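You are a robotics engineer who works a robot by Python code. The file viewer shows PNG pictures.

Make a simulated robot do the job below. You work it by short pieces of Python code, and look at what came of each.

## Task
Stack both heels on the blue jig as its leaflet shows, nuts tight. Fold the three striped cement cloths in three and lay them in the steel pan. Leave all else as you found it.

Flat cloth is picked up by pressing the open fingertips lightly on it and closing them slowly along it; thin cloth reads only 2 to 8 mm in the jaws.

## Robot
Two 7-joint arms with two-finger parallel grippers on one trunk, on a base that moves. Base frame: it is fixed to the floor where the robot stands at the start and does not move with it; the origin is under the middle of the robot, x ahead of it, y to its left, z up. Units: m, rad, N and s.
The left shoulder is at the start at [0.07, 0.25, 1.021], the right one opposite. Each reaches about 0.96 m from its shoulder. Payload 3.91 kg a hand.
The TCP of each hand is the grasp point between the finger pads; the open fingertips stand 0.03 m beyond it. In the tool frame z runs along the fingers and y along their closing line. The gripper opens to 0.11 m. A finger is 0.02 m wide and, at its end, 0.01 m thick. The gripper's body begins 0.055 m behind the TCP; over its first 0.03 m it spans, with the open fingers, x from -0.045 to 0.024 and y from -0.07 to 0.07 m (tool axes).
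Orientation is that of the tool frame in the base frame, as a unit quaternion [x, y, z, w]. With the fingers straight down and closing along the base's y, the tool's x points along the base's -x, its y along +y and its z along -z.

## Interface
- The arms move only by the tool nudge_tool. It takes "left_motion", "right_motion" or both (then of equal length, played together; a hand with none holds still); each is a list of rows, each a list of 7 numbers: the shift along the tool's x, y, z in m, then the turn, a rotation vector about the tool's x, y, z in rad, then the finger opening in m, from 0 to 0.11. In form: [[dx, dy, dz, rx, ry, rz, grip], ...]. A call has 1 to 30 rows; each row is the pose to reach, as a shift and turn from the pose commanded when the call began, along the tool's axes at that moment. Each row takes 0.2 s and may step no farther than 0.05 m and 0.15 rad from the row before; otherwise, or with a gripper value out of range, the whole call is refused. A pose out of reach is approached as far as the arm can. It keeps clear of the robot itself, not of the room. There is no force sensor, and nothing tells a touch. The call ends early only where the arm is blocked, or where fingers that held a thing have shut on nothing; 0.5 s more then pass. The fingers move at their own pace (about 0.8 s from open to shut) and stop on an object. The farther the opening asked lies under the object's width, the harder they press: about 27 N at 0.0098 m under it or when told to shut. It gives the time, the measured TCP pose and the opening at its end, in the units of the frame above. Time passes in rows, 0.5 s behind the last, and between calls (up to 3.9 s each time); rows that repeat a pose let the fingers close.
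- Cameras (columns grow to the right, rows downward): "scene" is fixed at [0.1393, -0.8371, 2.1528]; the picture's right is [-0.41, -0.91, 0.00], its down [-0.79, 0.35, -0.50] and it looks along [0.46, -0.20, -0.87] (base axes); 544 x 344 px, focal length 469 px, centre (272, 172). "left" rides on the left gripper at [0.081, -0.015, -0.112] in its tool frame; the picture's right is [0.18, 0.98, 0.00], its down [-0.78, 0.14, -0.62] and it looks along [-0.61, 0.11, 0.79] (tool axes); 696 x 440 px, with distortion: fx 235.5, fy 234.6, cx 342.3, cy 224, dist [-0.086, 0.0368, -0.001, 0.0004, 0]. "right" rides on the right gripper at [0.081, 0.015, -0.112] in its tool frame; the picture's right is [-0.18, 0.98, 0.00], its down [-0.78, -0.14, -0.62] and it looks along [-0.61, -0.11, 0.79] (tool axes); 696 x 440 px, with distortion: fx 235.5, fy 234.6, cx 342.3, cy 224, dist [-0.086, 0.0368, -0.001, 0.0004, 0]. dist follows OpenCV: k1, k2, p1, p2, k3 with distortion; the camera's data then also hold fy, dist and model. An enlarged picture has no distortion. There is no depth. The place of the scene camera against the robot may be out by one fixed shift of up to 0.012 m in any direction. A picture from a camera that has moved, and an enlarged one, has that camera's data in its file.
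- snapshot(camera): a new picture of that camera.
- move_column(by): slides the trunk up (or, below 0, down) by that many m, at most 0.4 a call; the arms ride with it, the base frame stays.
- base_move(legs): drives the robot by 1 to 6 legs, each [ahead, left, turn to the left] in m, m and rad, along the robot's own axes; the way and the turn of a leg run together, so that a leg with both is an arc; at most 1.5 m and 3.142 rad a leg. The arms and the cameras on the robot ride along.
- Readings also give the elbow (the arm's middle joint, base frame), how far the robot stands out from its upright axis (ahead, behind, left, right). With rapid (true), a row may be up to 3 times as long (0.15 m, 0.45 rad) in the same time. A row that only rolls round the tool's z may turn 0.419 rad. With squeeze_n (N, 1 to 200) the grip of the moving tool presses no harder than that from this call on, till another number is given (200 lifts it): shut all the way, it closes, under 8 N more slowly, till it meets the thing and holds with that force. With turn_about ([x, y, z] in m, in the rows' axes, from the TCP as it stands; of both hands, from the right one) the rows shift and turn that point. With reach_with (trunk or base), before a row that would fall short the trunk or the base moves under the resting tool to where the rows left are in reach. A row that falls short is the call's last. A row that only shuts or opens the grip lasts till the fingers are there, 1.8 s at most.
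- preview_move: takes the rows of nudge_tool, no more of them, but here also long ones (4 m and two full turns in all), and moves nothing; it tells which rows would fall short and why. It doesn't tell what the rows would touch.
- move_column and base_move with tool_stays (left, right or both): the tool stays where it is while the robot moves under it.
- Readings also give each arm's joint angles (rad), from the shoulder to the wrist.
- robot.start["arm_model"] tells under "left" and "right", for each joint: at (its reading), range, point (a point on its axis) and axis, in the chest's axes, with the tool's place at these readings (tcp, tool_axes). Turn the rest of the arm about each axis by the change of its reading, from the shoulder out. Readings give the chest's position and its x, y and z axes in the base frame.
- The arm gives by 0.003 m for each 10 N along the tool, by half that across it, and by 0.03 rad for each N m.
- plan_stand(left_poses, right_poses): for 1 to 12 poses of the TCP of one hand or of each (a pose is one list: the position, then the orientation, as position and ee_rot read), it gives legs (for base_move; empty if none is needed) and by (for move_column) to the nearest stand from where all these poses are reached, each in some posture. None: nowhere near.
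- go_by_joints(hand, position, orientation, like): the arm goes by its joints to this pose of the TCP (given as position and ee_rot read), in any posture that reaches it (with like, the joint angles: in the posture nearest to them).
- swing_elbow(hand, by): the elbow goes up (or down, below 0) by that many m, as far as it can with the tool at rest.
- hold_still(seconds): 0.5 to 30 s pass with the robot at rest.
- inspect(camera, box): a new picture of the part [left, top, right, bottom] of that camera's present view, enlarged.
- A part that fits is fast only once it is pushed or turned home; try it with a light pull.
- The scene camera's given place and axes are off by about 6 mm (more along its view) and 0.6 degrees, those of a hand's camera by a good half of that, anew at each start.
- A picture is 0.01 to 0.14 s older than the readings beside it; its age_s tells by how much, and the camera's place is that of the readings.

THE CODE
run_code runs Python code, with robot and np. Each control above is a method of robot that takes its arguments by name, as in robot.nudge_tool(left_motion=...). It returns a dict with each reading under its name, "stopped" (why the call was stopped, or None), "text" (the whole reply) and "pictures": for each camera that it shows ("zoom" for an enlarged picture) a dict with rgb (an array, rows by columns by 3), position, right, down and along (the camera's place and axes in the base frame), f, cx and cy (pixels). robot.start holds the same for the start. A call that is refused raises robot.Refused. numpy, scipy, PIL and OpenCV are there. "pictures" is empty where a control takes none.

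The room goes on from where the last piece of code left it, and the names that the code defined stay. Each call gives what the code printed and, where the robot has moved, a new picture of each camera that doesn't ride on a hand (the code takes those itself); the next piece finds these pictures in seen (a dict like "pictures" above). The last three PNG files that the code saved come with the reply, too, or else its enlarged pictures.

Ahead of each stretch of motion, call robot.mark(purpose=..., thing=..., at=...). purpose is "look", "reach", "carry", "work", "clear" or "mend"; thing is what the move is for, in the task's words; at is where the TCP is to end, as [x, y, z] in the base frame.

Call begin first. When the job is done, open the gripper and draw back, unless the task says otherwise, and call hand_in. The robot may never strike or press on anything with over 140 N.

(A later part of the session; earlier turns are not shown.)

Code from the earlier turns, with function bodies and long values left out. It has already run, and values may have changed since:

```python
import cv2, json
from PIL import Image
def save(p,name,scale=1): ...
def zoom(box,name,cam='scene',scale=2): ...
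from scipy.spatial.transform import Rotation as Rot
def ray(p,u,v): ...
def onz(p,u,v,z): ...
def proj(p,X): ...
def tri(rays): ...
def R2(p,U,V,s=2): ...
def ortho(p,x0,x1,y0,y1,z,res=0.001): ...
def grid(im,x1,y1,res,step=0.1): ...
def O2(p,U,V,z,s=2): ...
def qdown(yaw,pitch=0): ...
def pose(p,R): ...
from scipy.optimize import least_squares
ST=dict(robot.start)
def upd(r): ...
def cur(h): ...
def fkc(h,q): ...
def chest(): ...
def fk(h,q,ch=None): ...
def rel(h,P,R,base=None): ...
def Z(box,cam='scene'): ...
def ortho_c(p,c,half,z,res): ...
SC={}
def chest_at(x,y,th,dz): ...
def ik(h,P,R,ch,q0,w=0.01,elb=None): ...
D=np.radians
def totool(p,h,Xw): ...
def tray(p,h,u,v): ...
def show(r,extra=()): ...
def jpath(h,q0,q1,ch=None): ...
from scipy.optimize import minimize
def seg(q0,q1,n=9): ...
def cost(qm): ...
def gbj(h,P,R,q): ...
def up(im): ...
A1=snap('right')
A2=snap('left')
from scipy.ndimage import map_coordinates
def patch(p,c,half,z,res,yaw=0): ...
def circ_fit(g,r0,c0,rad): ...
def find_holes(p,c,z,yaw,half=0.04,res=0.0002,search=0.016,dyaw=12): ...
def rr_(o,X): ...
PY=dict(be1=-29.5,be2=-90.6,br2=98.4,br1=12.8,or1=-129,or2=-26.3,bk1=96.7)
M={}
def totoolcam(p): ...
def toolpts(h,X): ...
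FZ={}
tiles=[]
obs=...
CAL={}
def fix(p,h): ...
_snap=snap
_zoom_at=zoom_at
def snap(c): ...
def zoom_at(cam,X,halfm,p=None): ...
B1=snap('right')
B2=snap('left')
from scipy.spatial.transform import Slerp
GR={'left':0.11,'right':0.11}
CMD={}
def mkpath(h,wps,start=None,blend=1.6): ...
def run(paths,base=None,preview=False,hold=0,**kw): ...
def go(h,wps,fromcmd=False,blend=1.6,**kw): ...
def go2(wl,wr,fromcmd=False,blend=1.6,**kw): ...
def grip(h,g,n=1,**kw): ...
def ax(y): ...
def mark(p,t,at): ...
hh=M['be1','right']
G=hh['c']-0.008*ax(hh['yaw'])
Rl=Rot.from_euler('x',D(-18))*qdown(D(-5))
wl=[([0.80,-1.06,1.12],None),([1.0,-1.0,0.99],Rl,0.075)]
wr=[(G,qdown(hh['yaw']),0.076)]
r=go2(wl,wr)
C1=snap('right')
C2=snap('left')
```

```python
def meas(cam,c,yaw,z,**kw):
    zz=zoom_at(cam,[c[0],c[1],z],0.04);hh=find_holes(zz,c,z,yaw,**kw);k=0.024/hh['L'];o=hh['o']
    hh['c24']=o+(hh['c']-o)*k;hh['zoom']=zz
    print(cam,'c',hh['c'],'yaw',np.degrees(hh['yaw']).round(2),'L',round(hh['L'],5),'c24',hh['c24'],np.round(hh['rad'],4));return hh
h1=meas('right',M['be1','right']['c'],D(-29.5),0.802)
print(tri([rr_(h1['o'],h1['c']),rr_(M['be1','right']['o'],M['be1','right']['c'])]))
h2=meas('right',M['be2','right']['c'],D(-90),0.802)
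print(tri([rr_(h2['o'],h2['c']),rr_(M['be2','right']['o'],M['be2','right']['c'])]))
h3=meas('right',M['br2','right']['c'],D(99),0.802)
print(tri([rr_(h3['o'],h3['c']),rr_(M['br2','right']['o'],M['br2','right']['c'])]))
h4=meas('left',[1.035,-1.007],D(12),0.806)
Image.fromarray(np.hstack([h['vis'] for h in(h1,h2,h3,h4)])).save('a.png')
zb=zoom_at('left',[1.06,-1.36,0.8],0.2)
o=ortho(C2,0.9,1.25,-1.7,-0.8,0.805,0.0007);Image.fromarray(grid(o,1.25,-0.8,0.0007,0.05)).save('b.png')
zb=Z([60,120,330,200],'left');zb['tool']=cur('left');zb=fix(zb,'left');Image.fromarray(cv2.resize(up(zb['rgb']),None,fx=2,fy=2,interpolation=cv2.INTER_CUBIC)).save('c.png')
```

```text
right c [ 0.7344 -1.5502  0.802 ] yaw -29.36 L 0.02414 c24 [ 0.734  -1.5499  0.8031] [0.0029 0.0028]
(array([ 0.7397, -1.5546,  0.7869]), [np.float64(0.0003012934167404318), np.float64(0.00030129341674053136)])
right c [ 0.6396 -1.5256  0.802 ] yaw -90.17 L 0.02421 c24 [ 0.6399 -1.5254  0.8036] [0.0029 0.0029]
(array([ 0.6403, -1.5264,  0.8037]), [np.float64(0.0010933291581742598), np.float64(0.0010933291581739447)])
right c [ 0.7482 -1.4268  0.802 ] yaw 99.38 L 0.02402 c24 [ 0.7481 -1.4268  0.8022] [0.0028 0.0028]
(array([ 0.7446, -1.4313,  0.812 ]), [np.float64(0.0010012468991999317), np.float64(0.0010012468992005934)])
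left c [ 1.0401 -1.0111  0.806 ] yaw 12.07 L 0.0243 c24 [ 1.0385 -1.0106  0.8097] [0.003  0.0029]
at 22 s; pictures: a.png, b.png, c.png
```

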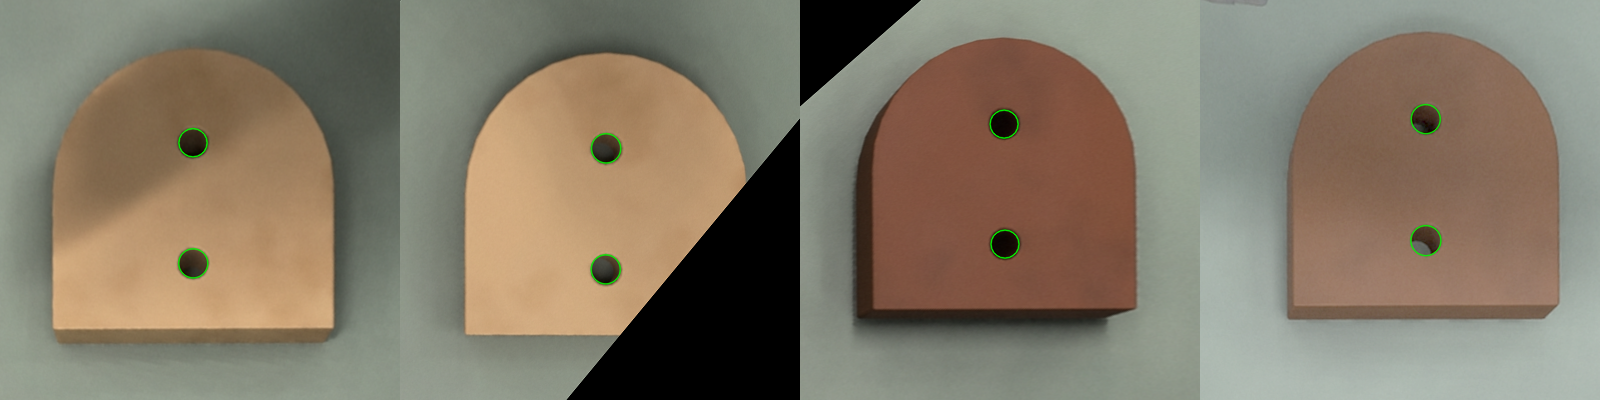

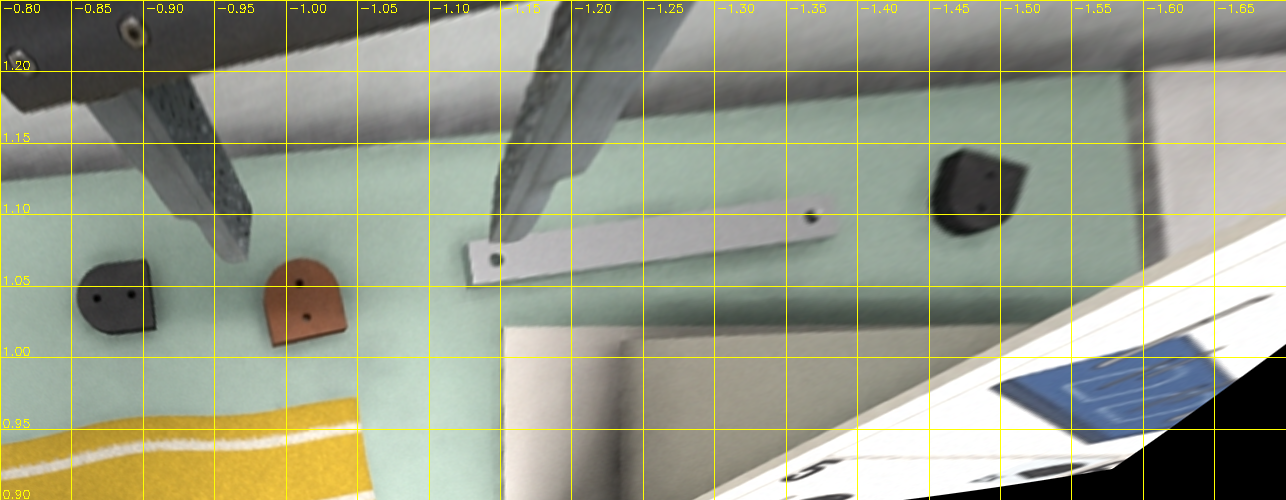

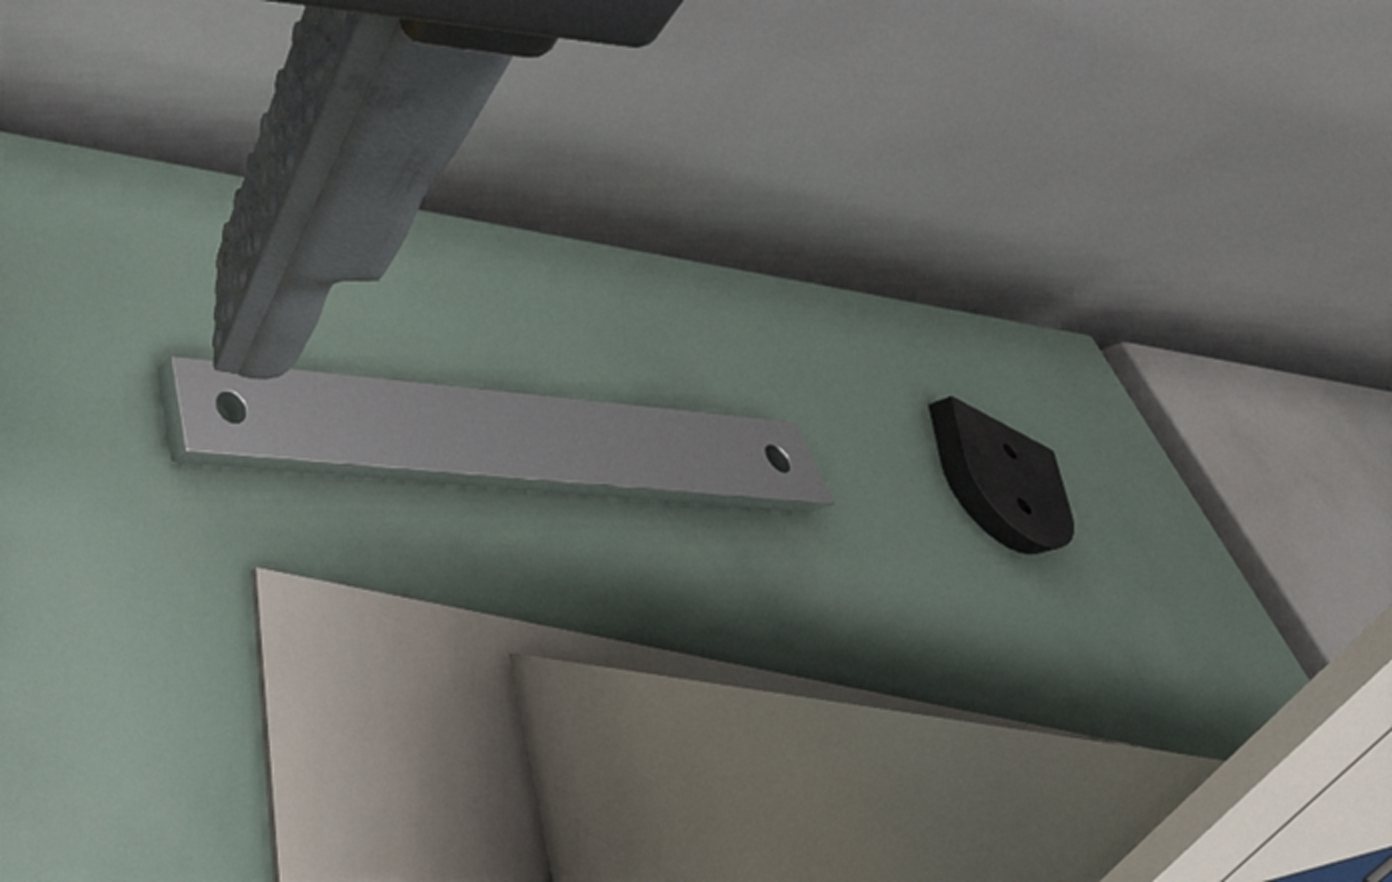

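```python
G=h1['c24']-0.008*ax(h1['yaw']);G[2]=0.8258
mark('reach','beige heel lift',G)
r=go('right',[(G+[0,0,0.02],qdown(h1['yaw']),0.070,0.03),(G,None,0.068,0.015)]);show(r)
r=grip('right',0.04);show(r)
def inhand(h,depth=0.0225,x0=-0.008,y=0.0):
    P,R=cur(h);yaw=(R*Rot.from_quat([0,1,0,0]).inv()).as_euler('ZYX')[0]
    c=P+R.apply([x0,0,depth]);hh=meas(h,c,yaw+y,c[2],search=0.008,dyaw=6)
    hh['t']=R.inv().apply(hh['c24']-P);hh['dyaw']=(hh['yaw']-yaw+np.pi)%(2*np.pi)-np.pi;print('in tool',hh['t'],np.degrees(hh['dyaw']).round(2));return hh
ih=inhand('right');p=snap('right')
Image.fromarray(np.hstack([up(p['rgb'])[:400],ih['vis']])).save('a.png')
```

```text
t 23.1 stopped None
left [ 0.9994 -1.0005  0.991 ] ypr [ -4.6  -1.3 -17.8] w 0.0768 q [ 1.39  0.58 -1.36  1.15 -1.49  1.44 -2.68] elb [ 0.67 -0.76  1.16]
right [ 0.7271 -1.5458  0.8261] ypr [-29.4   0.2  -0.3] w 0.0686 q [ 1.11  1.12 -1.58  1.99 -1.94  1.28 -1.71] elb [ 0.5  -1.81  1.13]
base [0.2551, -1.2105, -0.003] chest [0.2627, -1.211, 1.2206]
t 23.6 stopped None
left [ 0.9994 -1.0003  0.9909] ypr [ -4.6  -1.3 -17.8] w 0.0768 q [ 1.39  0.58 -1.36  1.15 -1.49  1.44 -2.68] elb [ 0.67 -0.76  1.16]
right [ 0.727  -1.5459  0.8262] ypr [-29.4  -0.1  -0.2] w 0.055 q [ 1.11  1.12 -1.58  1.99 -1.94  1.27 -1.71] elb [ 0.5  -1.81  1.13]
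base [0.2551, -1.2105, -0.003] chest [0.2627, -1.2109, 1.2206]
right c [ 0.7332 -1.5499  0.8037] yaw -29.52 L 0.02384 c24 [ 0.7336 -1.5502  0.8028] [0.0029 0.0029]
in tool [-0.0079 -0.0004  0.0234] -0.09
at 24 s; pictures: scene, a.png
```

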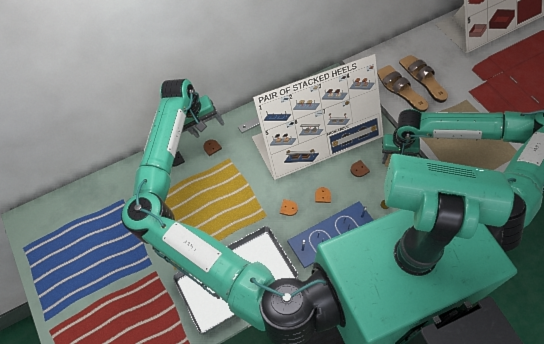

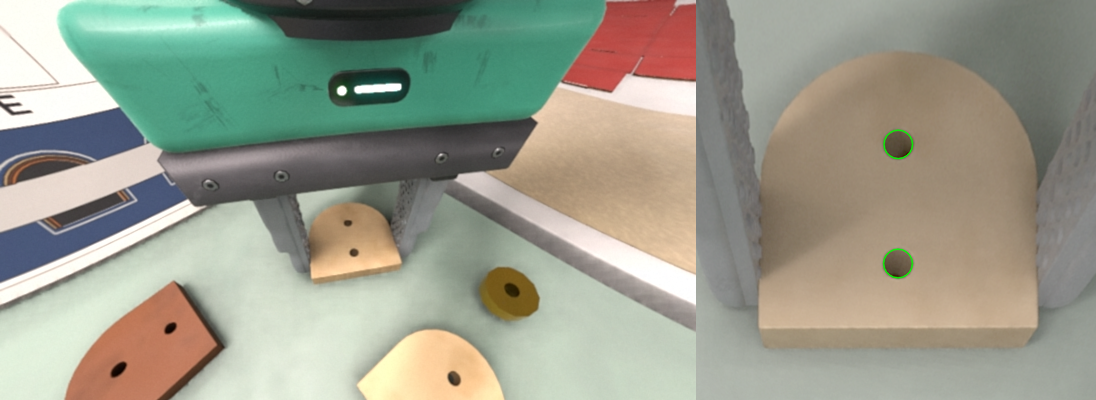

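```python
P,R=cur('right');JY=D(6.0)
Hv=np.array([0.583,-1.191,0.925])
mark('carry','beige heel lift',Hv)
r=go('right',[(P+[0,0,0.05],None,None,0.035),([0.66,-1.42,0.935],qdown(D(-12))),(Hv,qdown(JY))]);show(r)
ih=inhand('right');p=snap('right');D1=p
zj1=zoom_at('right',[0.575,-1.24,0.81],0.10)
o=ortho(zj1,0.50,0.66,-1.39,-1.09,0.809,0.00025)
Image.fromarray(np.hstack([up(p['rgb'])[:400],ih['vis']])).save('a.png');Image.fromarray(o).save('b.png')
```

```text
t 27.1 stopped None
left [ 0.9996 -0.9988  0.9905] ypr [ -4.6  -1.3 -17.9] w 0.0768 q [ 1.4   0.58 -1.36  1.15 -1.48  1.44 -2.68] elb [ 0.67 -0.76  1.16]
right [ 0.5835 -1.1918  0.9243] ypr [ 5.7  0.1 -0.1] w 0.055 q [ 1.23  0.25 -1.61  2.21 -1.92  1.67 -1.3 ] elb [ 0.7  -1.54  1.09]
base [0.2551, -1.2105, -0.003] chest [0.2631, -1.2094, 1.2196]
right c [ 0.5909 -1.1911  0.9018] yaw 5.63 L 0.02362 c24 [ 0.5923 -1.1912  0.8997] [0.0027 0.0029]
in tool [-0.0088 -0.0002  0.0246] -0.1
at 27 s; pictures: scene, a.png, b.png
```

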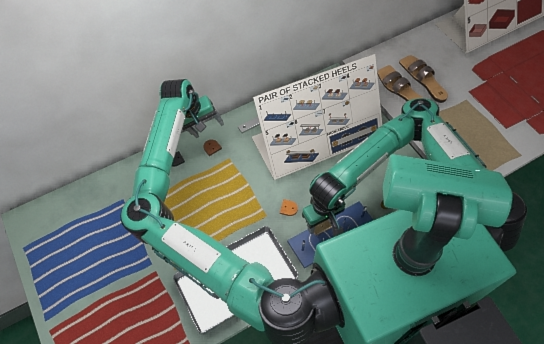

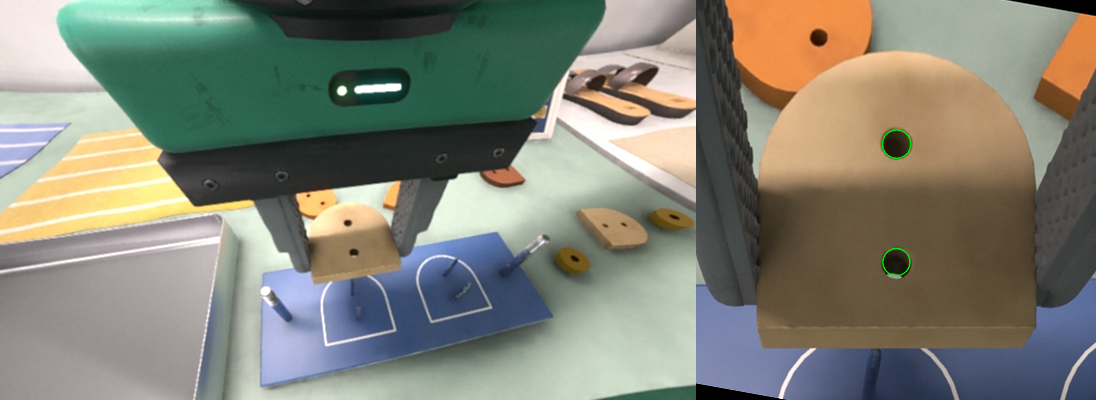

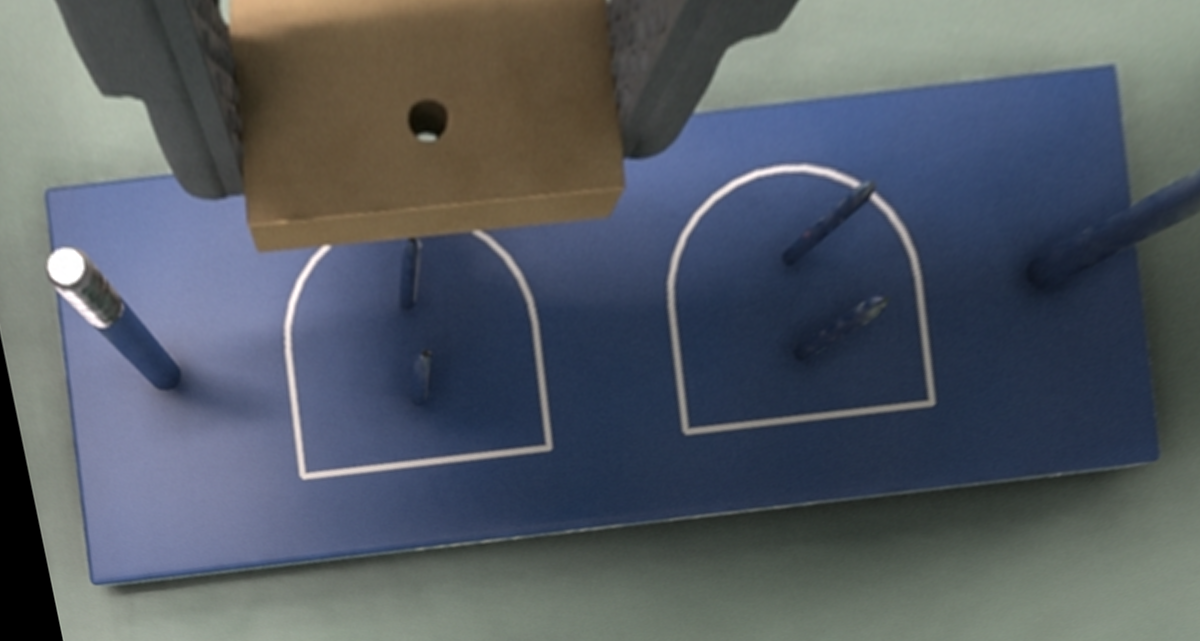

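```python
def jig_pts():
    P=[];N=[]
    for cy in(-0.048,0.048):
        for t in np.linspace(-0.028,0.028,20): P.append([-0.028,cy+t]);N.append([1,0])
        for s in(-1,1):
            for t in np.linspace(-0.025,0.003,12): P.append([t,cy+s*0.031]);N.append([0,1])
        for a in np.linspace(-1.45,1.45,24): P.append([0.003+0.031*np.cos(a),cy+0.031*np.sin(a)]);N.append([np.cos(a),np.sin(a)])
    return np.array(P),np.array(N,float)
JP,JN=jig_pts()
def j2w(x,p):
    p=np.atleast_2d(p);c,s=np.cos(x[3]),np.sin(x[3]);zz=p[:,2] if p.shape[1]>2 else 0
    return np.stack([x[0]+c*p[:,0]-s*p[:,1],x[1]+s*p[:,0]+c*p[:,1],x[2]+zz+0*p[:,0]],1)
def samp(im,uv): return np.stack([map_coordinates(im[...,k].astype(np.float32),[uv[:,1],uv[:,0]],order=1,cval=0) for k in range(3)],1)
def fit_jig(z,x0,rngs=(0.007,0.004,0.0022,0.0022)):
    x=np.array(x0,float)
    for rng in rngs:
        ts=np.arange(-rng-0.0016,rng+0.0016,0.0001);obs=[];idx=[]
        W=JP[:,None]+ts[None,:,None]*JN[:,None];C=samp(z['rgb'],proj(z,j2w(x,W.reshape(-1,2)))).reshape(len(JP),len(ts),3)
        for i in range(len(JP)):
            r=C[i,:,0];k=15;s=r[k:-k]-np.maximum(r[:-2*k],r[2*k:]);j=s.argmax()+k
            bl=min(C[i,j-k,2]-C[i,j-k,0],C[i,j+k,2]-C[i,j+k,0])
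            if s.max()>35 and bl>12:
                w=np.maximum(r[j-k:j+k+1]-(r[j]-0.6*s.max()),0);t=(w*ts[j-k:j+k+1]).sum()/w.sum()
                obs.append(j2w(x,JP[i]+t*JN[i])[0]);idx.append(i)
        obs=np.array(obs);o=np.array(z['position']);idx=np.array(idx)
        def f(y):
            X=o+(obs-o)*((y[2]-o[2])/(obs[:,2]-o[2]))[:,None];c,s=np.cos(y[3]),np.sin(y[3]);d=X[:,:2]-y[:2]
            l=np.stack([c*d[:,0]+s*d[:,1],-s*d[:,0]+c*d[:,1]],1);return ((l-JP[idx])*JN[idx]).sum(1)*1000
        s=least_squares(f,x,loss='cauchy',f_scale=0.4,x_scale=[.001,.001,.001,.01]);x=s.x
    print('jig',x[:3],np.degrees(x[3]).round(2),'n',len(idx),'med',np.median(np.abs(s.fun)).round(3))
    return x
def draw_jig(z,x,extra=None):
    im=z['rgb'].copy()
    for u,v in proj(z,j2w(x,JP)): cv2.circle(im,(int(u*8),int(v*8)),6,(255,0,0),-1,cv2.LINE_AA,3)
    for px_,py_,h in[(a,b,0.037) for a in(-.012,.012) for b in(-.048,.048)]+[(0,.11,.069),(0,-.11,.069)]:
        uv=(proj(z,j2w(x,[[px_,py_,0],[px_,py_,h]]))*8).astype(int)
        for q in uv: cv2.circle(im,tuple(map(int,q)),10,(0,255,0),-1,cv2.LINE_AA,3)
    return up(im)
JX={}
JX['right']=fit_jig(zj1,[0.5755,-1.2405,0.809,D(6.4)])
Image.fromarray(cv2.resize(draw_jig(zj1,JX['right']),None,fx=2,fy=2,interpolation=cv2.INTER_CUBIC)).save('a.png')
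print(j2w(JX['right'],[[0,0.048],[0,-0.048]]))
```

```text
jig [ 0.5778 -1.2408  0.8099] 6.68 n 123 med 0.069
[[ 0.5722 -1.1932  0.8099]
 [ 0.5834 -1.2885  0.8099]]
at 27 s; pictures: a.png
```

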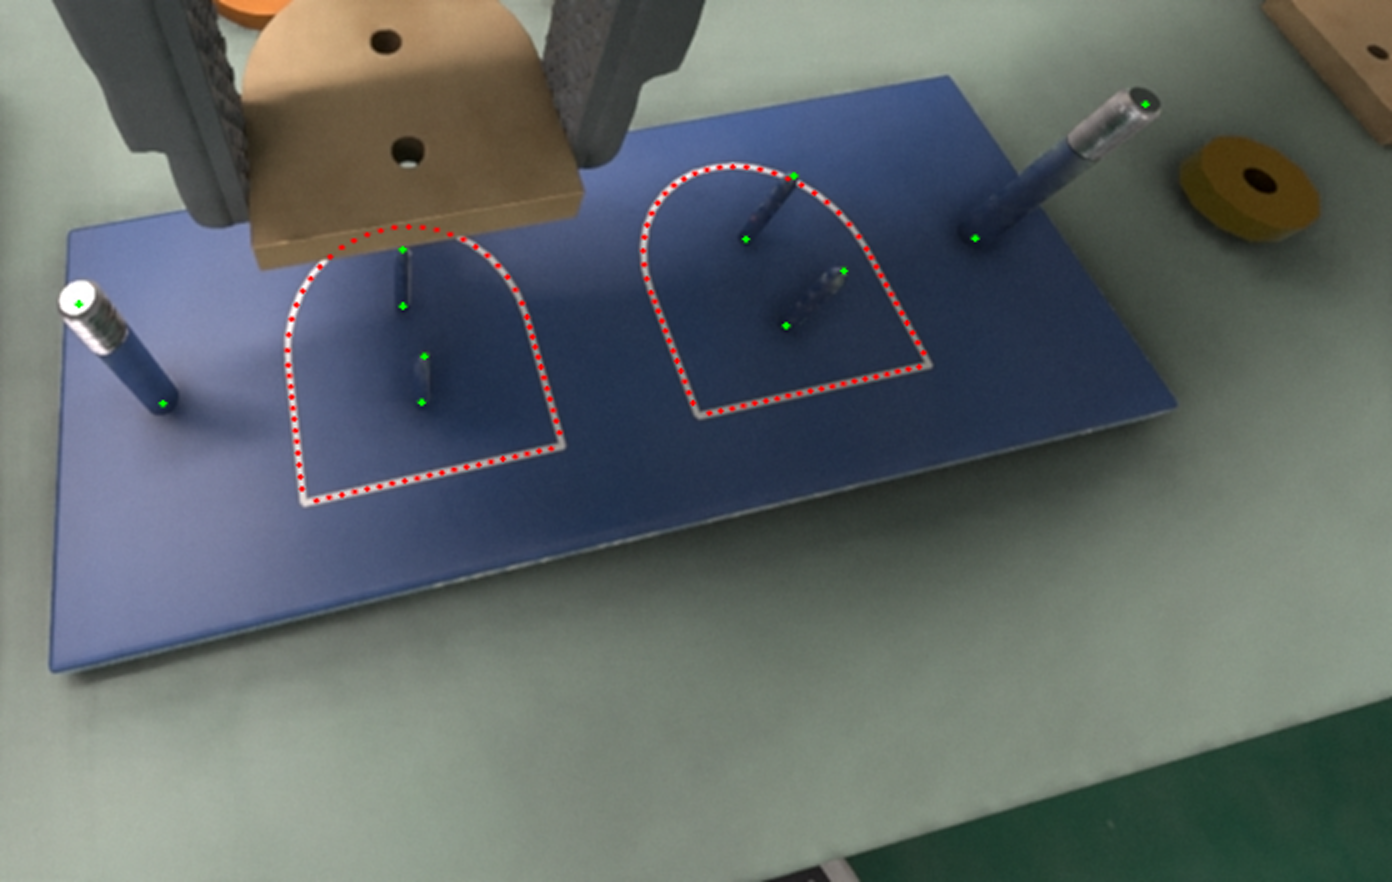

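```python
def circ_fit(g,r0,c0,rad):
    th=np.linspace(0,2*np.pi,72,endpoint=False);rad=rad*2.87/3
    def sc(x):
        o=map_coordinates(g,[x[0]+(rad+1.5)*np.cos(th),x[1]+(rad+1.5)*np.sin(th)],order=1);i=map_coordinates(g,[x[0]+(rad-1.5)*np.cos(th),x[1]+(rad-1.5)*np.sin(th)],order=1)
        return -np.mean(np.sqrt(np.maximum(o-i,0)+1e-3))
    s=minimize(sc,[r0,c0],method='Nelder-Mead',options=dict(xatol=.02,fatol=1e-5,initial_simplex=np.array([r0,c0])+np.vstack([np.zeros(2),2*np.eye(2)])))
    return np.r_[s.x,rad]
def yawof(R): return (R*Rot.from_quat([0,1,0,0]).inv()).as_euler('ZYX')[0]
def align(h,side,depth=None,show_=True):
    P,R=cur(h);ih=inhand(h,depth or 0.0235)
    zj=zoom_at(h,JX[h][:3],0.10);JX[h]=x=fit_jig(zj,JX[h]);tgt=j2w(x,[0,0.048*side])[0]
    c=ih['c24'] if depth is None else (ih['c24']+2*ih['c'])/3
    dy=(x[3]-ih['yaw']+np.pi)%(2*np.pi)-np.pi
    off=Rot.from_euler('z',dy).apply(P-c)
    T=tgt+off   # TCP with the lift's top at the jig's top
    print('shift',(T-P)[:2]*1000,'mm  turn',np.degrees(dy).round(2))
    if show_: Image.fromarray(np.hstack([draw_jig(zj,x)[:400],ih['vis']])).save('a.png')
    return T,qdown(yawof(R)+dy)
T,Rt=align('right',1,0.0235)
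mark('carry','beige heel lift',T+[0,0,0.010])
r=go('right',[(T+[0,0,0.07],Rt,None,0.02),(T+[0,0,0.051],None,None,0.015)]);show(r)
T,Rt=align('right',1,0.0235)
```

```text
right c [ 0.5916 -1.1911  0.9008] yaw 5.78 L 0.0238 c24 [ 0.5923 -1.1912  0.8997] [0.0029 0.0029]
in tool [-0.0088 -0.0002  0.0246] 0.05
jig [ 0.5778 -1.2408  0.8099] 6.68 n 123 med 0.065
shift [-19.5404  -2.1303] mm  turn 0.9
t 28.5 stopped None
left [ 0.9996 -0.9988  0.9906] ypr [ -4.6  -1.3 -17.9] w 0.0768 q [ 1.4   0.58 -1.36  1.15 -1.48  1.44 -2.68] elb [ 0.67 -0.76  1.16]
right [ 0.5642 -1.1939  0.8852] ypr [ 7.1 -0.   0.3] w 0.055 q [ 1.17  0.25 -1.7   2.22 -2.02  1.63 -1.3 ] elb [ 0.69 -1.54  1.06]
base [0.2551, -1.2105, -0.003] chest [0.263, -1.2093, 1.2196]
right c [ 0.5718 -1.1929  0.8617] yaw 6.93 L 0.02407 c24 [ 0.5716 -1.1929  0.8621] [0.0029 0.0029]
in tool [-0.0075 -0.0001  0.0231] -0.18
jig [ 0.5773 -1.2403  0.8102] 6.67 n 98 med 0.062
shift [-0.0549  0.3738] mm  turn -0.26
at 28 s; pictures: scene, a.png
```

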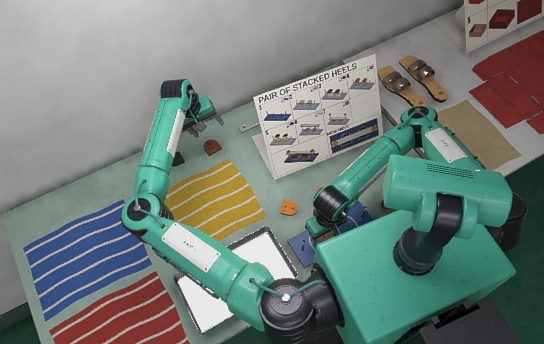

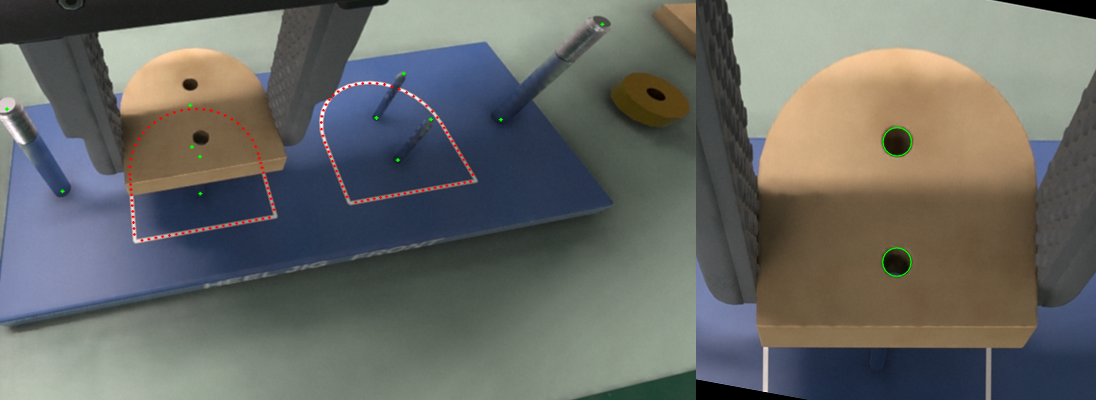

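```python
r=go('right',[(T+[0,0,0.038],Rt,None,0.008),(T+[0,0,0.0102],None,None,0.012)]);show(r);print('aim',T+[0,0,0.0102])
T2,Rt2=align('right',1,0.0235)
```

```text
t 30.0 stopped None
left [ 0.9996 -0.9988  0.9906] ypr [ -4.6  -1.3 -17.9] w 0.0768 q [ 1.4   0.58 -1.36  1.15 -1.48  1.44 -2.68] elb [ 0.67 -0.76  1.16]
right [ 0.5637 -1.1937  0.8434] ypr [ 6.8 -0.2 -0. ] w 0.055 q [ 1.12  0.26 -1.76  2.16 -2.11  1.57 -1.32] elb [ 0.68 -1.55  1.04]
base [0.2551, -1.2105, -0.003] chest [0.263, -1.2092, 1.2196]
aim [ 0.5641 -1.1935  0.8438]
right c [ 0.5714 -1.1944  0.8199] yaw -3.02 L 0.02454 c24 [ 0.5695 -1.1943  0.8228] [0.0029 0.0029]
in tool [-0.0056 -0.0013  0.0206] -9.78
jig [ 0.5766 -1.2399  0.8107] 6.68 n 82 med 0.055
shift [0.2557 0.9951] mm  turn 9.69
at 30 s; pictures: scene, a.png
```

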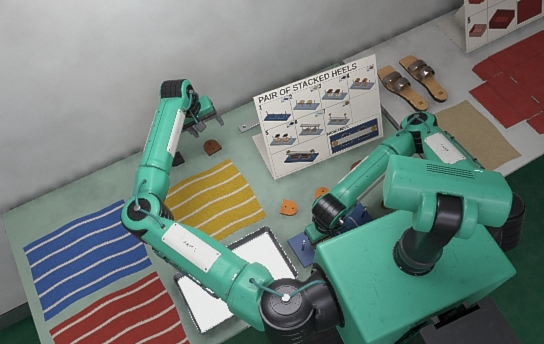

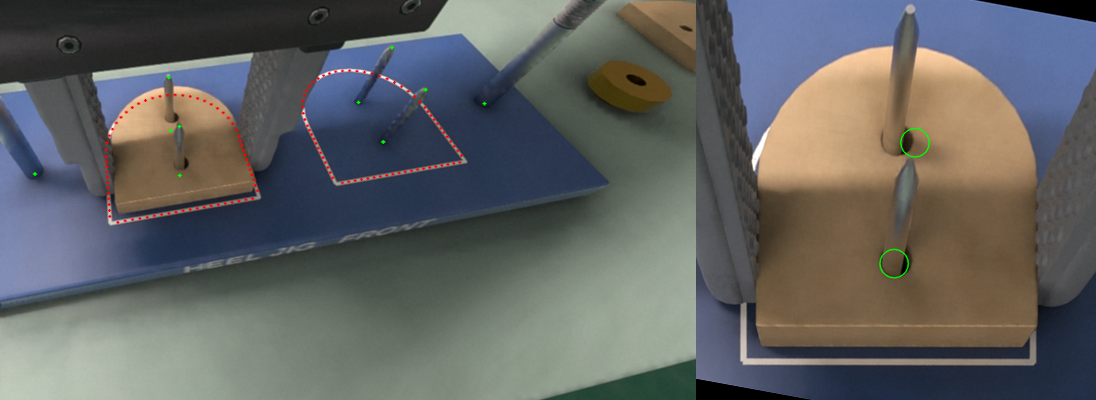

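```python
def release(h,w):
    return grip(h,w)
P,R=cur('right');mark('clear','beige heel lift',P+[0,0,0.09])
release('right',0.065)
G=h2['c24']-0.008*ax(h2['yaw']);G[2]=0.868
mark('reach','beige heel lift',G)
r=go('right',[(P+[0,0,0.04],None,None,0.03),(P+[0,-0.01,0.092],None),([0.62,-1.43,0.935],qdown(D(-65)),0.074),(G,qdown(h2['yaw']))]);show(r)
h2=meas('right',h2['c24'],h2['yaw'],0.803);p=snap('right')
Image.fromarray(np.hstack([up(p['rgb'])[:400],h2['vis']])).save('a.png')
```

```text
t 35.1 stopped None
left [ 0.9995 -1.0002  0.9909] ypr [ -4.6  -1.3 -17.8] w 0.0768 q [ 1.4   0.58 -1.36  1.15 -1.48  1.44 -2.68] elb [ 0.67 -0.76  1.16]
right [ 0.6397 -1.5171  0.8685] ypr [-90.2  -0.   -0.2] w 0.0737 q [ 0.96  1.22 -1.42  2.3  -2.01  1.4  -0.48] elb [ 0.45 -1.83  1.13]
base [0.2551, -1.2105, -0.003] chest [0.2625, -1.2107, 1.2199]
right c [ 0.6387 -1.526   0.803 ] yaw -90.25 L 0.02425 c24 [ 0.6388 -1.5251  0.8048] [0.0029 0.0029]
at 35 s; pictures: scene, a.png
```

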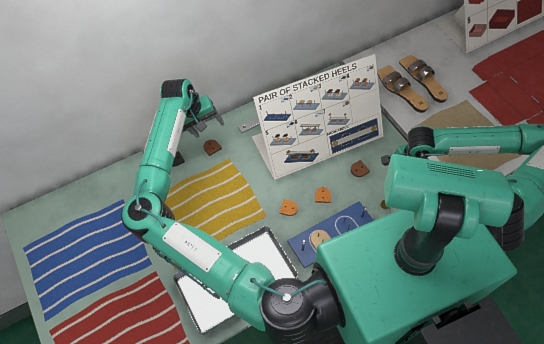

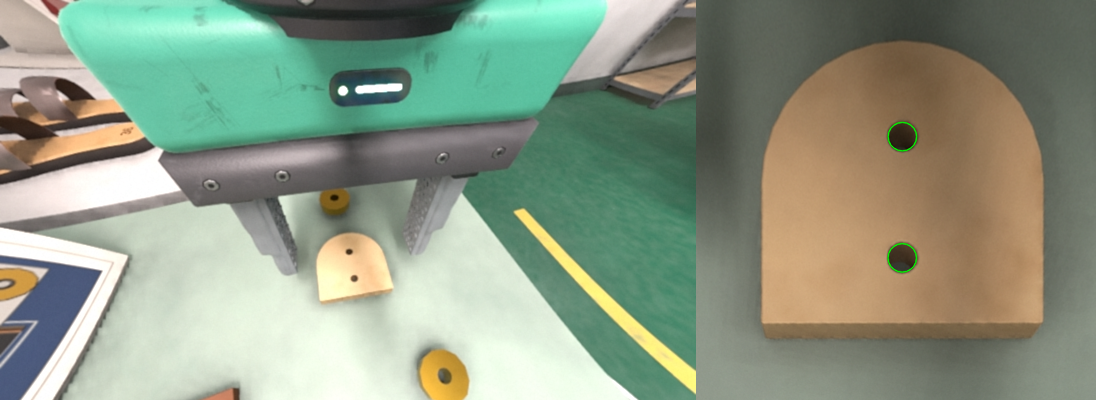

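```python
def pick(h,hh,wid,thing,ztop=None,tyaw=None):
    G=hh['c24']-0.008*ax(hh['yaw']);G[2]=(ztop or hh['c24'][2])+0.0228
    mark('reach',thing,G)
    r=go(h,[(G+[0,0,0.02],qdown(hh['yaw'] if tyaw is None else tyaw),wid+0.014,0.03),(G,None,wid+0.012,0.015)])
    r=grip(h,wid-0.016);show(r);return r
def over_pins(h,side,above=0.006):
    x=JX[h];P=j2w(x,[-0.008,0.048*side])[0];P[2]+=0.037+0.0333+above;return P,qdown(x[3])
pick('right',h2,0.056,'beige heel lift',0.804)
assert 0.05<ST['right_width']<0.058
P,R=cur('right');T,Rt=over_pins('right',-1)
mark('carry','beige heel lift',T-[0,0,0.043])
r=go('right',[(P+[0,0,0.05],None,None,0.035),([0.62,-1.43,0.935],qdown(D(-45))),([T[0],T[1],0.928],Rt),(T,None,None,0.02)]);show(r)
T,Rt=align('right',-1,0.0232)
```

```text
t 37.0 stopped None
left [ 0.9994 -1.0001  0.9908] ypr [ -4.6  -1.3 -17.9] w 0.0768 q [ 1.39  0.57 -1.36  1.15 -1.49  1.44 -2.68] elb [ 0.67 -0.76  1.16]
right [ 0.6378 -1.5168  0.8269] ypr [-90.6  -0.   -0.3] w 0.055 q [ 0.92  1.19 -1.48  2.24 -2.09  1.32 -0.46] elb [ 0.46 -1.82  1.12]
base [0.2551, -1.2105, -0.003] chest [0.262, -1.2106, 1.2202]
t 41.5 stopped None
left [ 0.9997 -0.9994  0.9907] ypr [ -4.6  -1.3 -17.9] w 0.0768 q [ 1.4   0.58 -1.36  1.15 -1.49  1.44 -2.68] elb [ 0.67 -0.76  1.16]
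right [ 0.5735 -1.2898  0.8868] ypr [ 6.9 -0.4 -0.3] w 0.055 q [ 1.12  0.54 -1.66  2.37 -2.07  1.63 -1.44] elb [ 0.64 -1.65  1.07]
base [0.2551, -1.2105, -0.003] chest [0.263, -1.2097, 1.22]
right c [ 0.5812 -1.2888  0.8637] yaw 7.38 L 0.02432 c24 [ 0.5801 -1.2887  0.8654] [0.0029 0.0029]
in tool [-0.0065  0.0004  0.0215] 0.5
jig [ 0.5763 -1.2395  0.8107] 6.62 n 52 med 0.024
shift [0.9753 1.6675] mm  turn -0.76
at 42 s; pictures: scene, a.png
```

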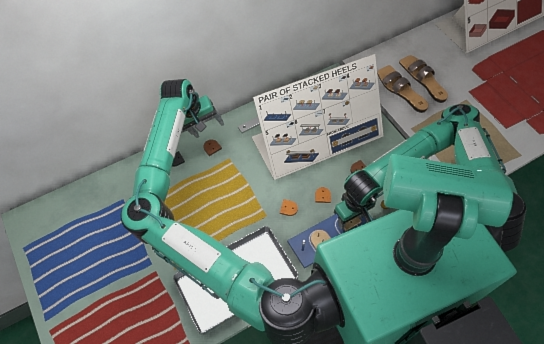

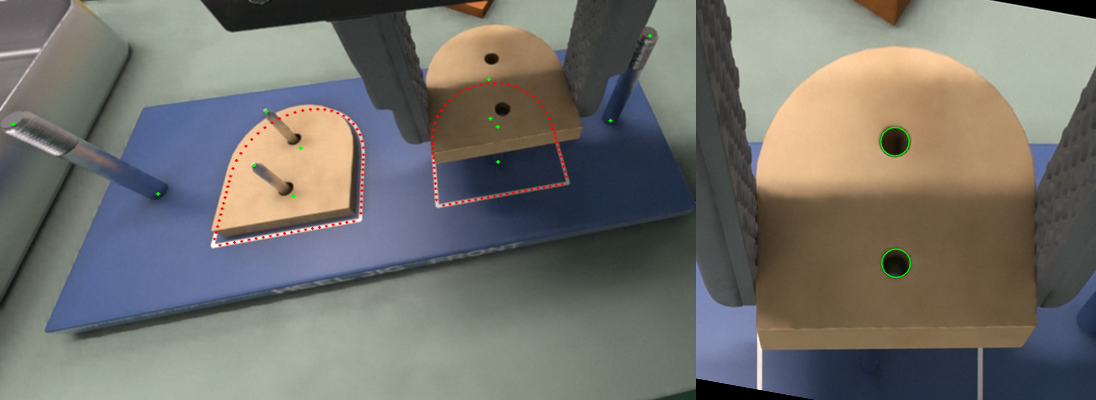

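```python
def seat(h,T,Rt,layer_top,thing):
    P,R=cur(h);mark('carry',thing,T+[0,0,layer_top])
    r=go(h,[(T+[0,0,0.0505],Rt,None,0.004),(T+[0,0,0.038],None,None,0.009),(T+[0,0,layer_top+0.0003],None,None,0.012)],blend=1.2);show(r);print('aim',T+[0,0,layer_top+0.0003])
    z=zoom_at(h,JX[h][:3]+[0,0,0.02],0.08);Image.fromarray(up(z['rgb'])).save('b.png');return r
seat('right',T,Rt,0.010,'beige heel lift');
```

```text
t 43.0 stopped None
left [ 0.9997 -0.9994  0.9908] ypr [ -4.6  -1.3 -17.9] w 0.0768 q [ 1.4   0.58 -1.36  1.15 -1.49  1.44 -2.68] elb [ 0.67 -0.76  1.16]
right [ 0.575  -1.2884  0.8429] ypr [6.5 0.2 0. ] w 0.055 q [ 1.06  0.55 -1.71  2.3  -2.17  1.57 -1.48] elb [ 0.63 -1.65  1.05]
base [0.2551, -1.2105, -0.003] chest [0.263, -1.2097, 1.22]
aim [ 0.5745 -1.2881  0.8436]
at 43 s; pictures: scene, b.png
```

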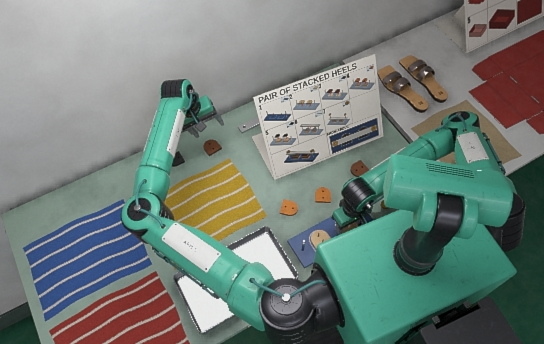

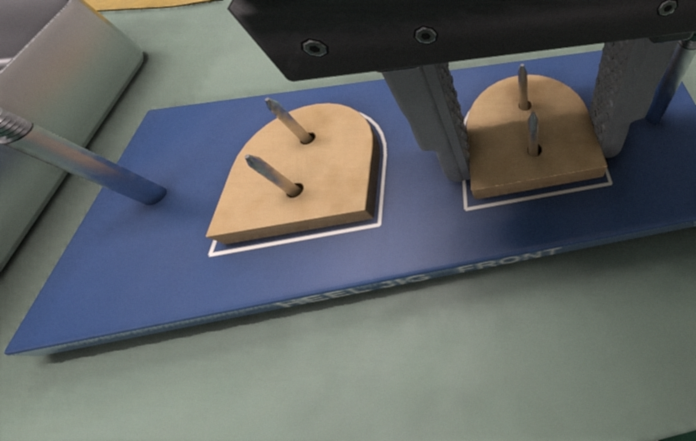

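```python
def top_height(h,side,ztop,half=0.04):
    x=JX[h];c=j2w(x,[0,0.048*side,ztop])[0];z=zoom_at(h,c,0.045);im,w=patch(z,c,half,c[2],0.0002,x[3]);return im
im=top_height('right',1,0.010)
# expected beige outline at 10 mm
th=np.linspace(-np.pi/2,np.pi/2,30);ol=np.vstack([[[-0.025,-0.028]],np.c_[0.003+0.028*np.cos(th),0.028*np.sin(th)],[[-0.025,0.028]]])
cv2.polylines(im,[np.round(np.c_[(0.04-ol[:,1]),(0.04-ol[:,0])]/0.0002*8).astype(np.int32)],True,(255,0,0),1,cv2.LINE_AA,3)
P,R=cur('right');mark('clear','beige heel lift',P+[0,0,0.09])
release('right',0.065)
G=h3['c24']-0.008*ax(h3['yaw']);G[2]=0.868
GL=h4['c24']-0.008*ax(h4['yaw']);GL[2]=0.875
mark('reach','brown heel lifts',GL)
wl=[(GL,qdown(h4['yaw']),0.072)]
wr=[(P+[0,0,0.04],None,None,0.03),(P+[0.005,0,0.092],None),([0.70,-1.40,0.93],qdown(D(-60)),0.072),(G,qdown(h3['yaw']-np.pi))]
print(go2(wl,wr,preview=True))
r=go2(wl,wr);show(r)
h3=meas('right',h3['c24'],h3['yaw'],0.803);h4=meas('left',h4['c24'],h4['yaw'],0.808)
Image.fromarray(np.hstack([im,h3['vis'],h4['vis']])).save('a.png')
Image.fromarray(np.hstack([up(snap('left')['rgb']),up(snap('right')['rgb'])])).save('b.png')
```

```text
every row is in reach
t 47.9 stopped None
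left [ 1.0307 -1.0129  0.8752] ypr [11.8 -0.4  0.2] w 0.0737 q [ 1.34  0.35 -1.54  0.88 -1.71  1.4  -2.4 ] elb [ 0.7  -0.84  1.13]
right [ 0.7484 -1.4354  0.8684] ypr [-80.9   0.2   0. ] w 0.071 q [ 1.06  0.88 -1.39  2.01 -1.96  1.51 -0.62] elb [ 0.56 -1.76  1.09]
base [0.2551, -1.2105, -0.003] chest [0.263, -1.2107, 1.2195]
right c [ 0.7478 -1.4277  0.803 ] yaw 99.16 L 0.02417 c24 [ 0.7479 -1.4272  0.8043] [0.0029 0.0029]
left c [ 1.0398 -1.0099  0.808 ] yaw 12.21 L 0.02407 c24 [ 1.0396 -1.01    0.8086] [0.0029 0.0029]
at 48 s; pictures: scene, a.png, b.png
```

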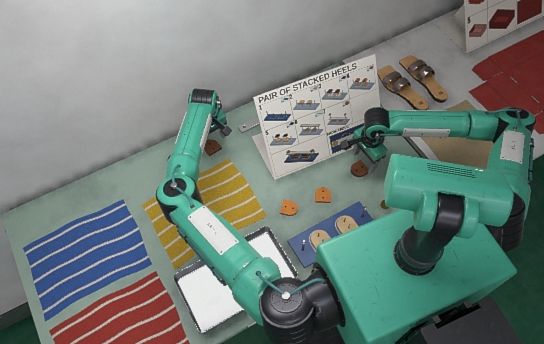

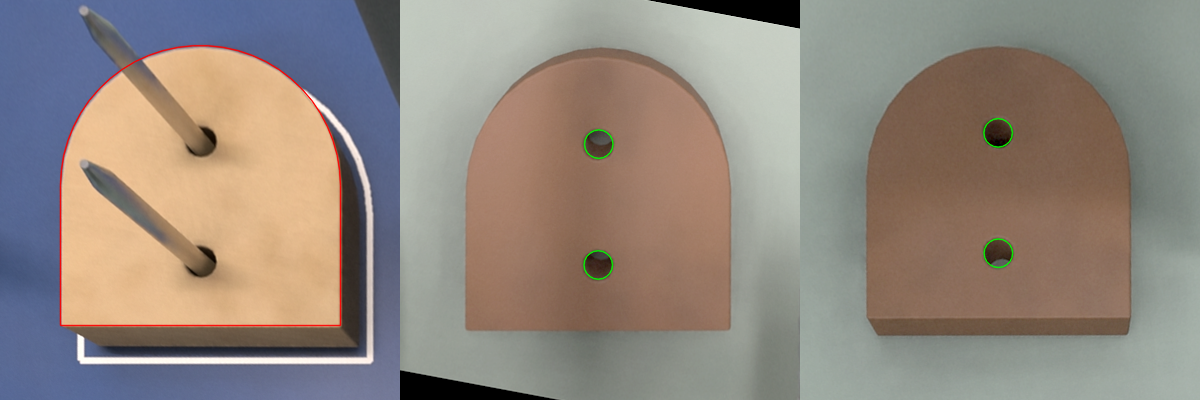

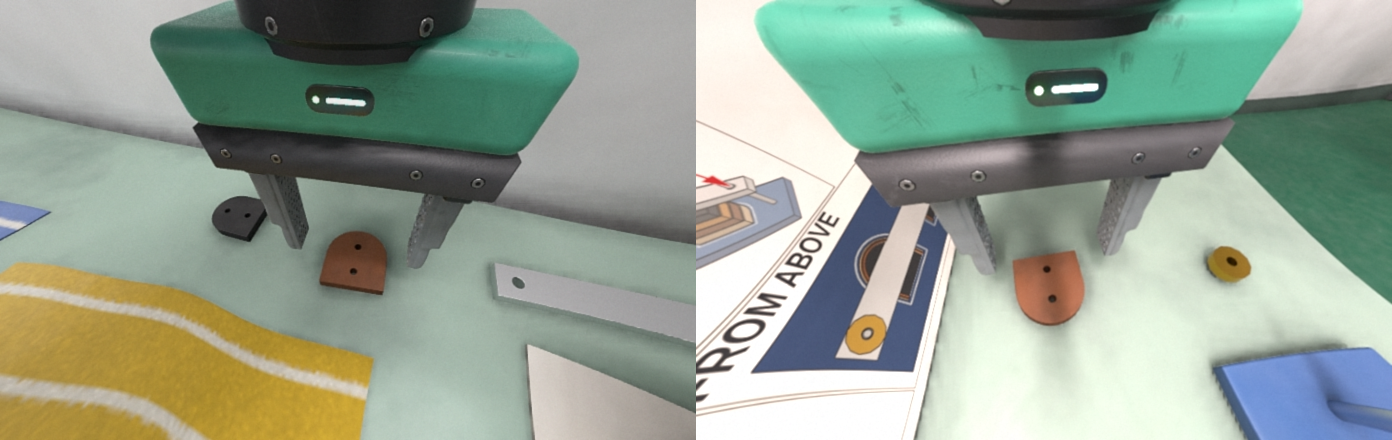

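```python
GL=h4['c24']-0.008*ax(h4['yaw']);GL[2]=0.8085+0.0228
G=h3['c24']-0.008*ax(h3['yaw']);G[2]=0.8037+0.0228
mark('reach','brown heel lifts',GL)
r=go2([(GL+[0,0,0.02],qdown(h4['yaw']),0.067,0.03),(GL,None,0.065,0.015)],[(G+[0,0,0.02],qdown(h3['yaw']-np.pi),0.067,0.03),(G,None,0.065,0.015)])
r=grip(['left','right'],0.037);show(r)
il=inhand('left',0.0228);ir=inhand('right',0.0228,0.008,np.pi)
Image.fromarray(np.hstack([il['vis'],ir['vis']])).save('b.png')
assert 0.049<ST['left_width']<0.055 and 0.049<ST['right_width']<0.055
JX['left']=JX['right']+[0.006,0.001,0.004,0]
P,R=cur('left');T,Rt=over_pins('left',1,0.010)
mark('carry','brown heel lift',T-[0,0,0.037])
wl=[(P+[0,0,0.05],None,None,0.035),([0.90,-1.02,0.935],None),([T[0],T[1],0.938],Rt),(T,None,None,0.02)]
r=go('left',wl);show(r)
T,Rt=align('left',1,0.023)
```

```text
t 49.7 stopped None
left [ 1.0317 -1.0115  0.8311] ypr [12.3  0.2  0. ] w 0.0519 q [ 1.29  0.31 -1.54  0.78 -1.72  1.34 -2.44] elb [ 0.7  -0.86  1.11]
right [ 0.7492 -1.435   0.8265] ypr [-80.9  -0.1   0.2] w 0.0519 q [ 1.    0.86 -1.42  1.96 -2.02  1.44 -0.64] elb [ 0.56 -1.75  1.07]
base [0.2551, -1.2105, -0.003] chest [0.2629, -1.2107, 1.2195]
left c [ 1.0397 -1.0094  0.8083] yaw 12.21 L 0.02404 c24 [ 1.0395 -1.0094  0.8085] [0.0029 0.0029]
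in tool [-0.0082  0.0003  0.0226] -0.07
right c [ 0.7475 -1.4274  0.8037] yaw 98.88 L 0.02421 c24 [ 0.7475 -1.4268  0.8048] [0.0029 0.0029]
in tool [ 0.0084 -0.0005  0.0217] 179.8
t 53.4 stopped None
left [ 0.5681 -1.1927  0.8953] ypr [ 6.7  0.4 -0.3] w 0.0519 q [ 1.23  0.36 -1.72  2.29 -1.99  1.58 -1.07] elb [ 0.69 -0.84  1.09]
right [ 0.7494 -1.4355  0.8265] ypr [-80.9  -0.    0.2] w 0.0519 q [ 1.    0.86 -1.42  1.95 -2.03  1.44 -0.64] elb [ 0.56 -1.75  1.07]
base [0.2551, -1.2105, -0.003] chest [0.2621, -1.2111, 1.2206]
left c [ 0.5764 -1.1915  0.8723] yaw 6.53 L 0.02375 c24 [ 0.5774 -1.1913  0.8708] [0.0029 0.0029]
in tool [-0.0095  0.0005  0.0245] -0.12
jig [ 0.5822 -1.2394  0.8127] 5.82 n 61 med 0.014
shift [ 0.5635 -0.1086] mm  turn -0.71
at 53 s; pictures: scene, b.png, a.png
```

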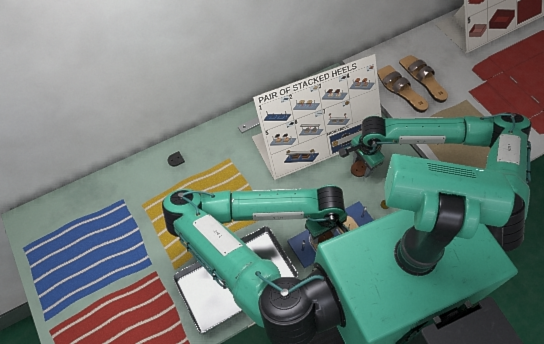

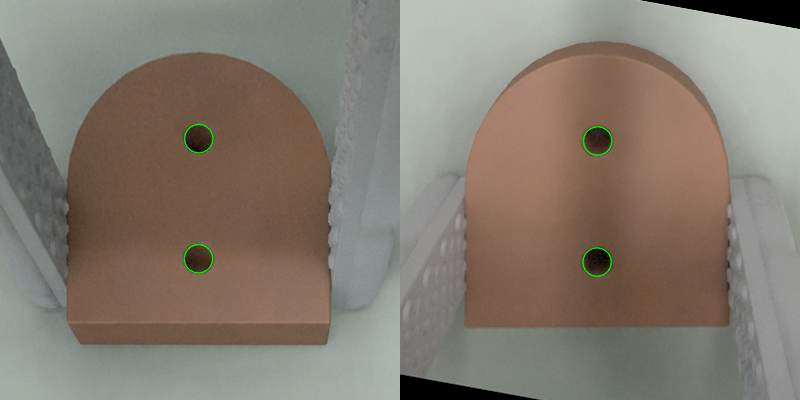

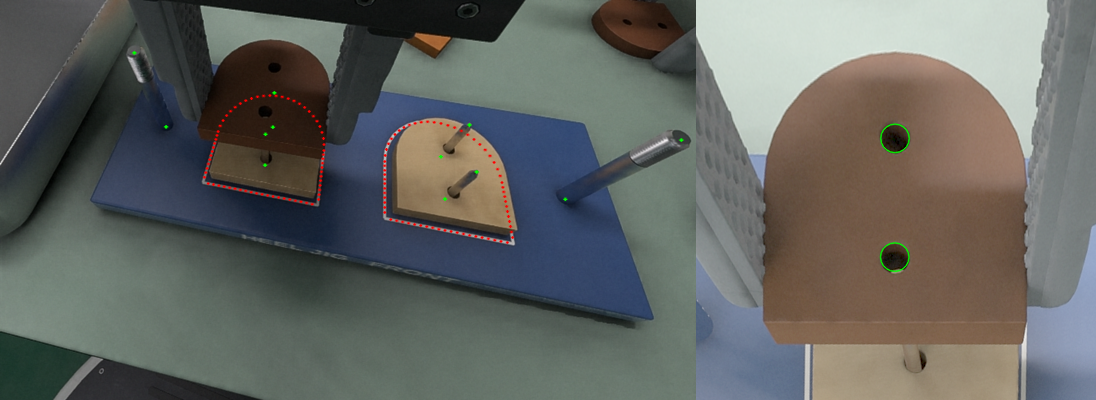

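```python
seat('left',T,Rt,0.020,'brown heel lift');
```

```text
t 55.2 stopped None
left [ 0.5692 -1.1926  0.8565] ypr [ 6.1 -0.3 -0.1] w 0.0519 q [ 1.18  0.36 -1.79  2.24 -2.09  1.53 -1.1 ] elb [ 0.68 -0.84  1.07]
right [ 0.7494 -1.4355  0.8265] ypr [-80.9  -0.    0.2] w 0.0519 q [ 1.    0.86 -1.42  1.95 -2.03  1.44 -0.64] elb [ 0.56 -1.75  1.07]
base [0.2551, -1.2105, -0.003] chest [0.262, -1.2111, 1.2206]
aim [ 0.5687 -1.1928  0.8565]
at 55 s; pictures: scene, b.png
```

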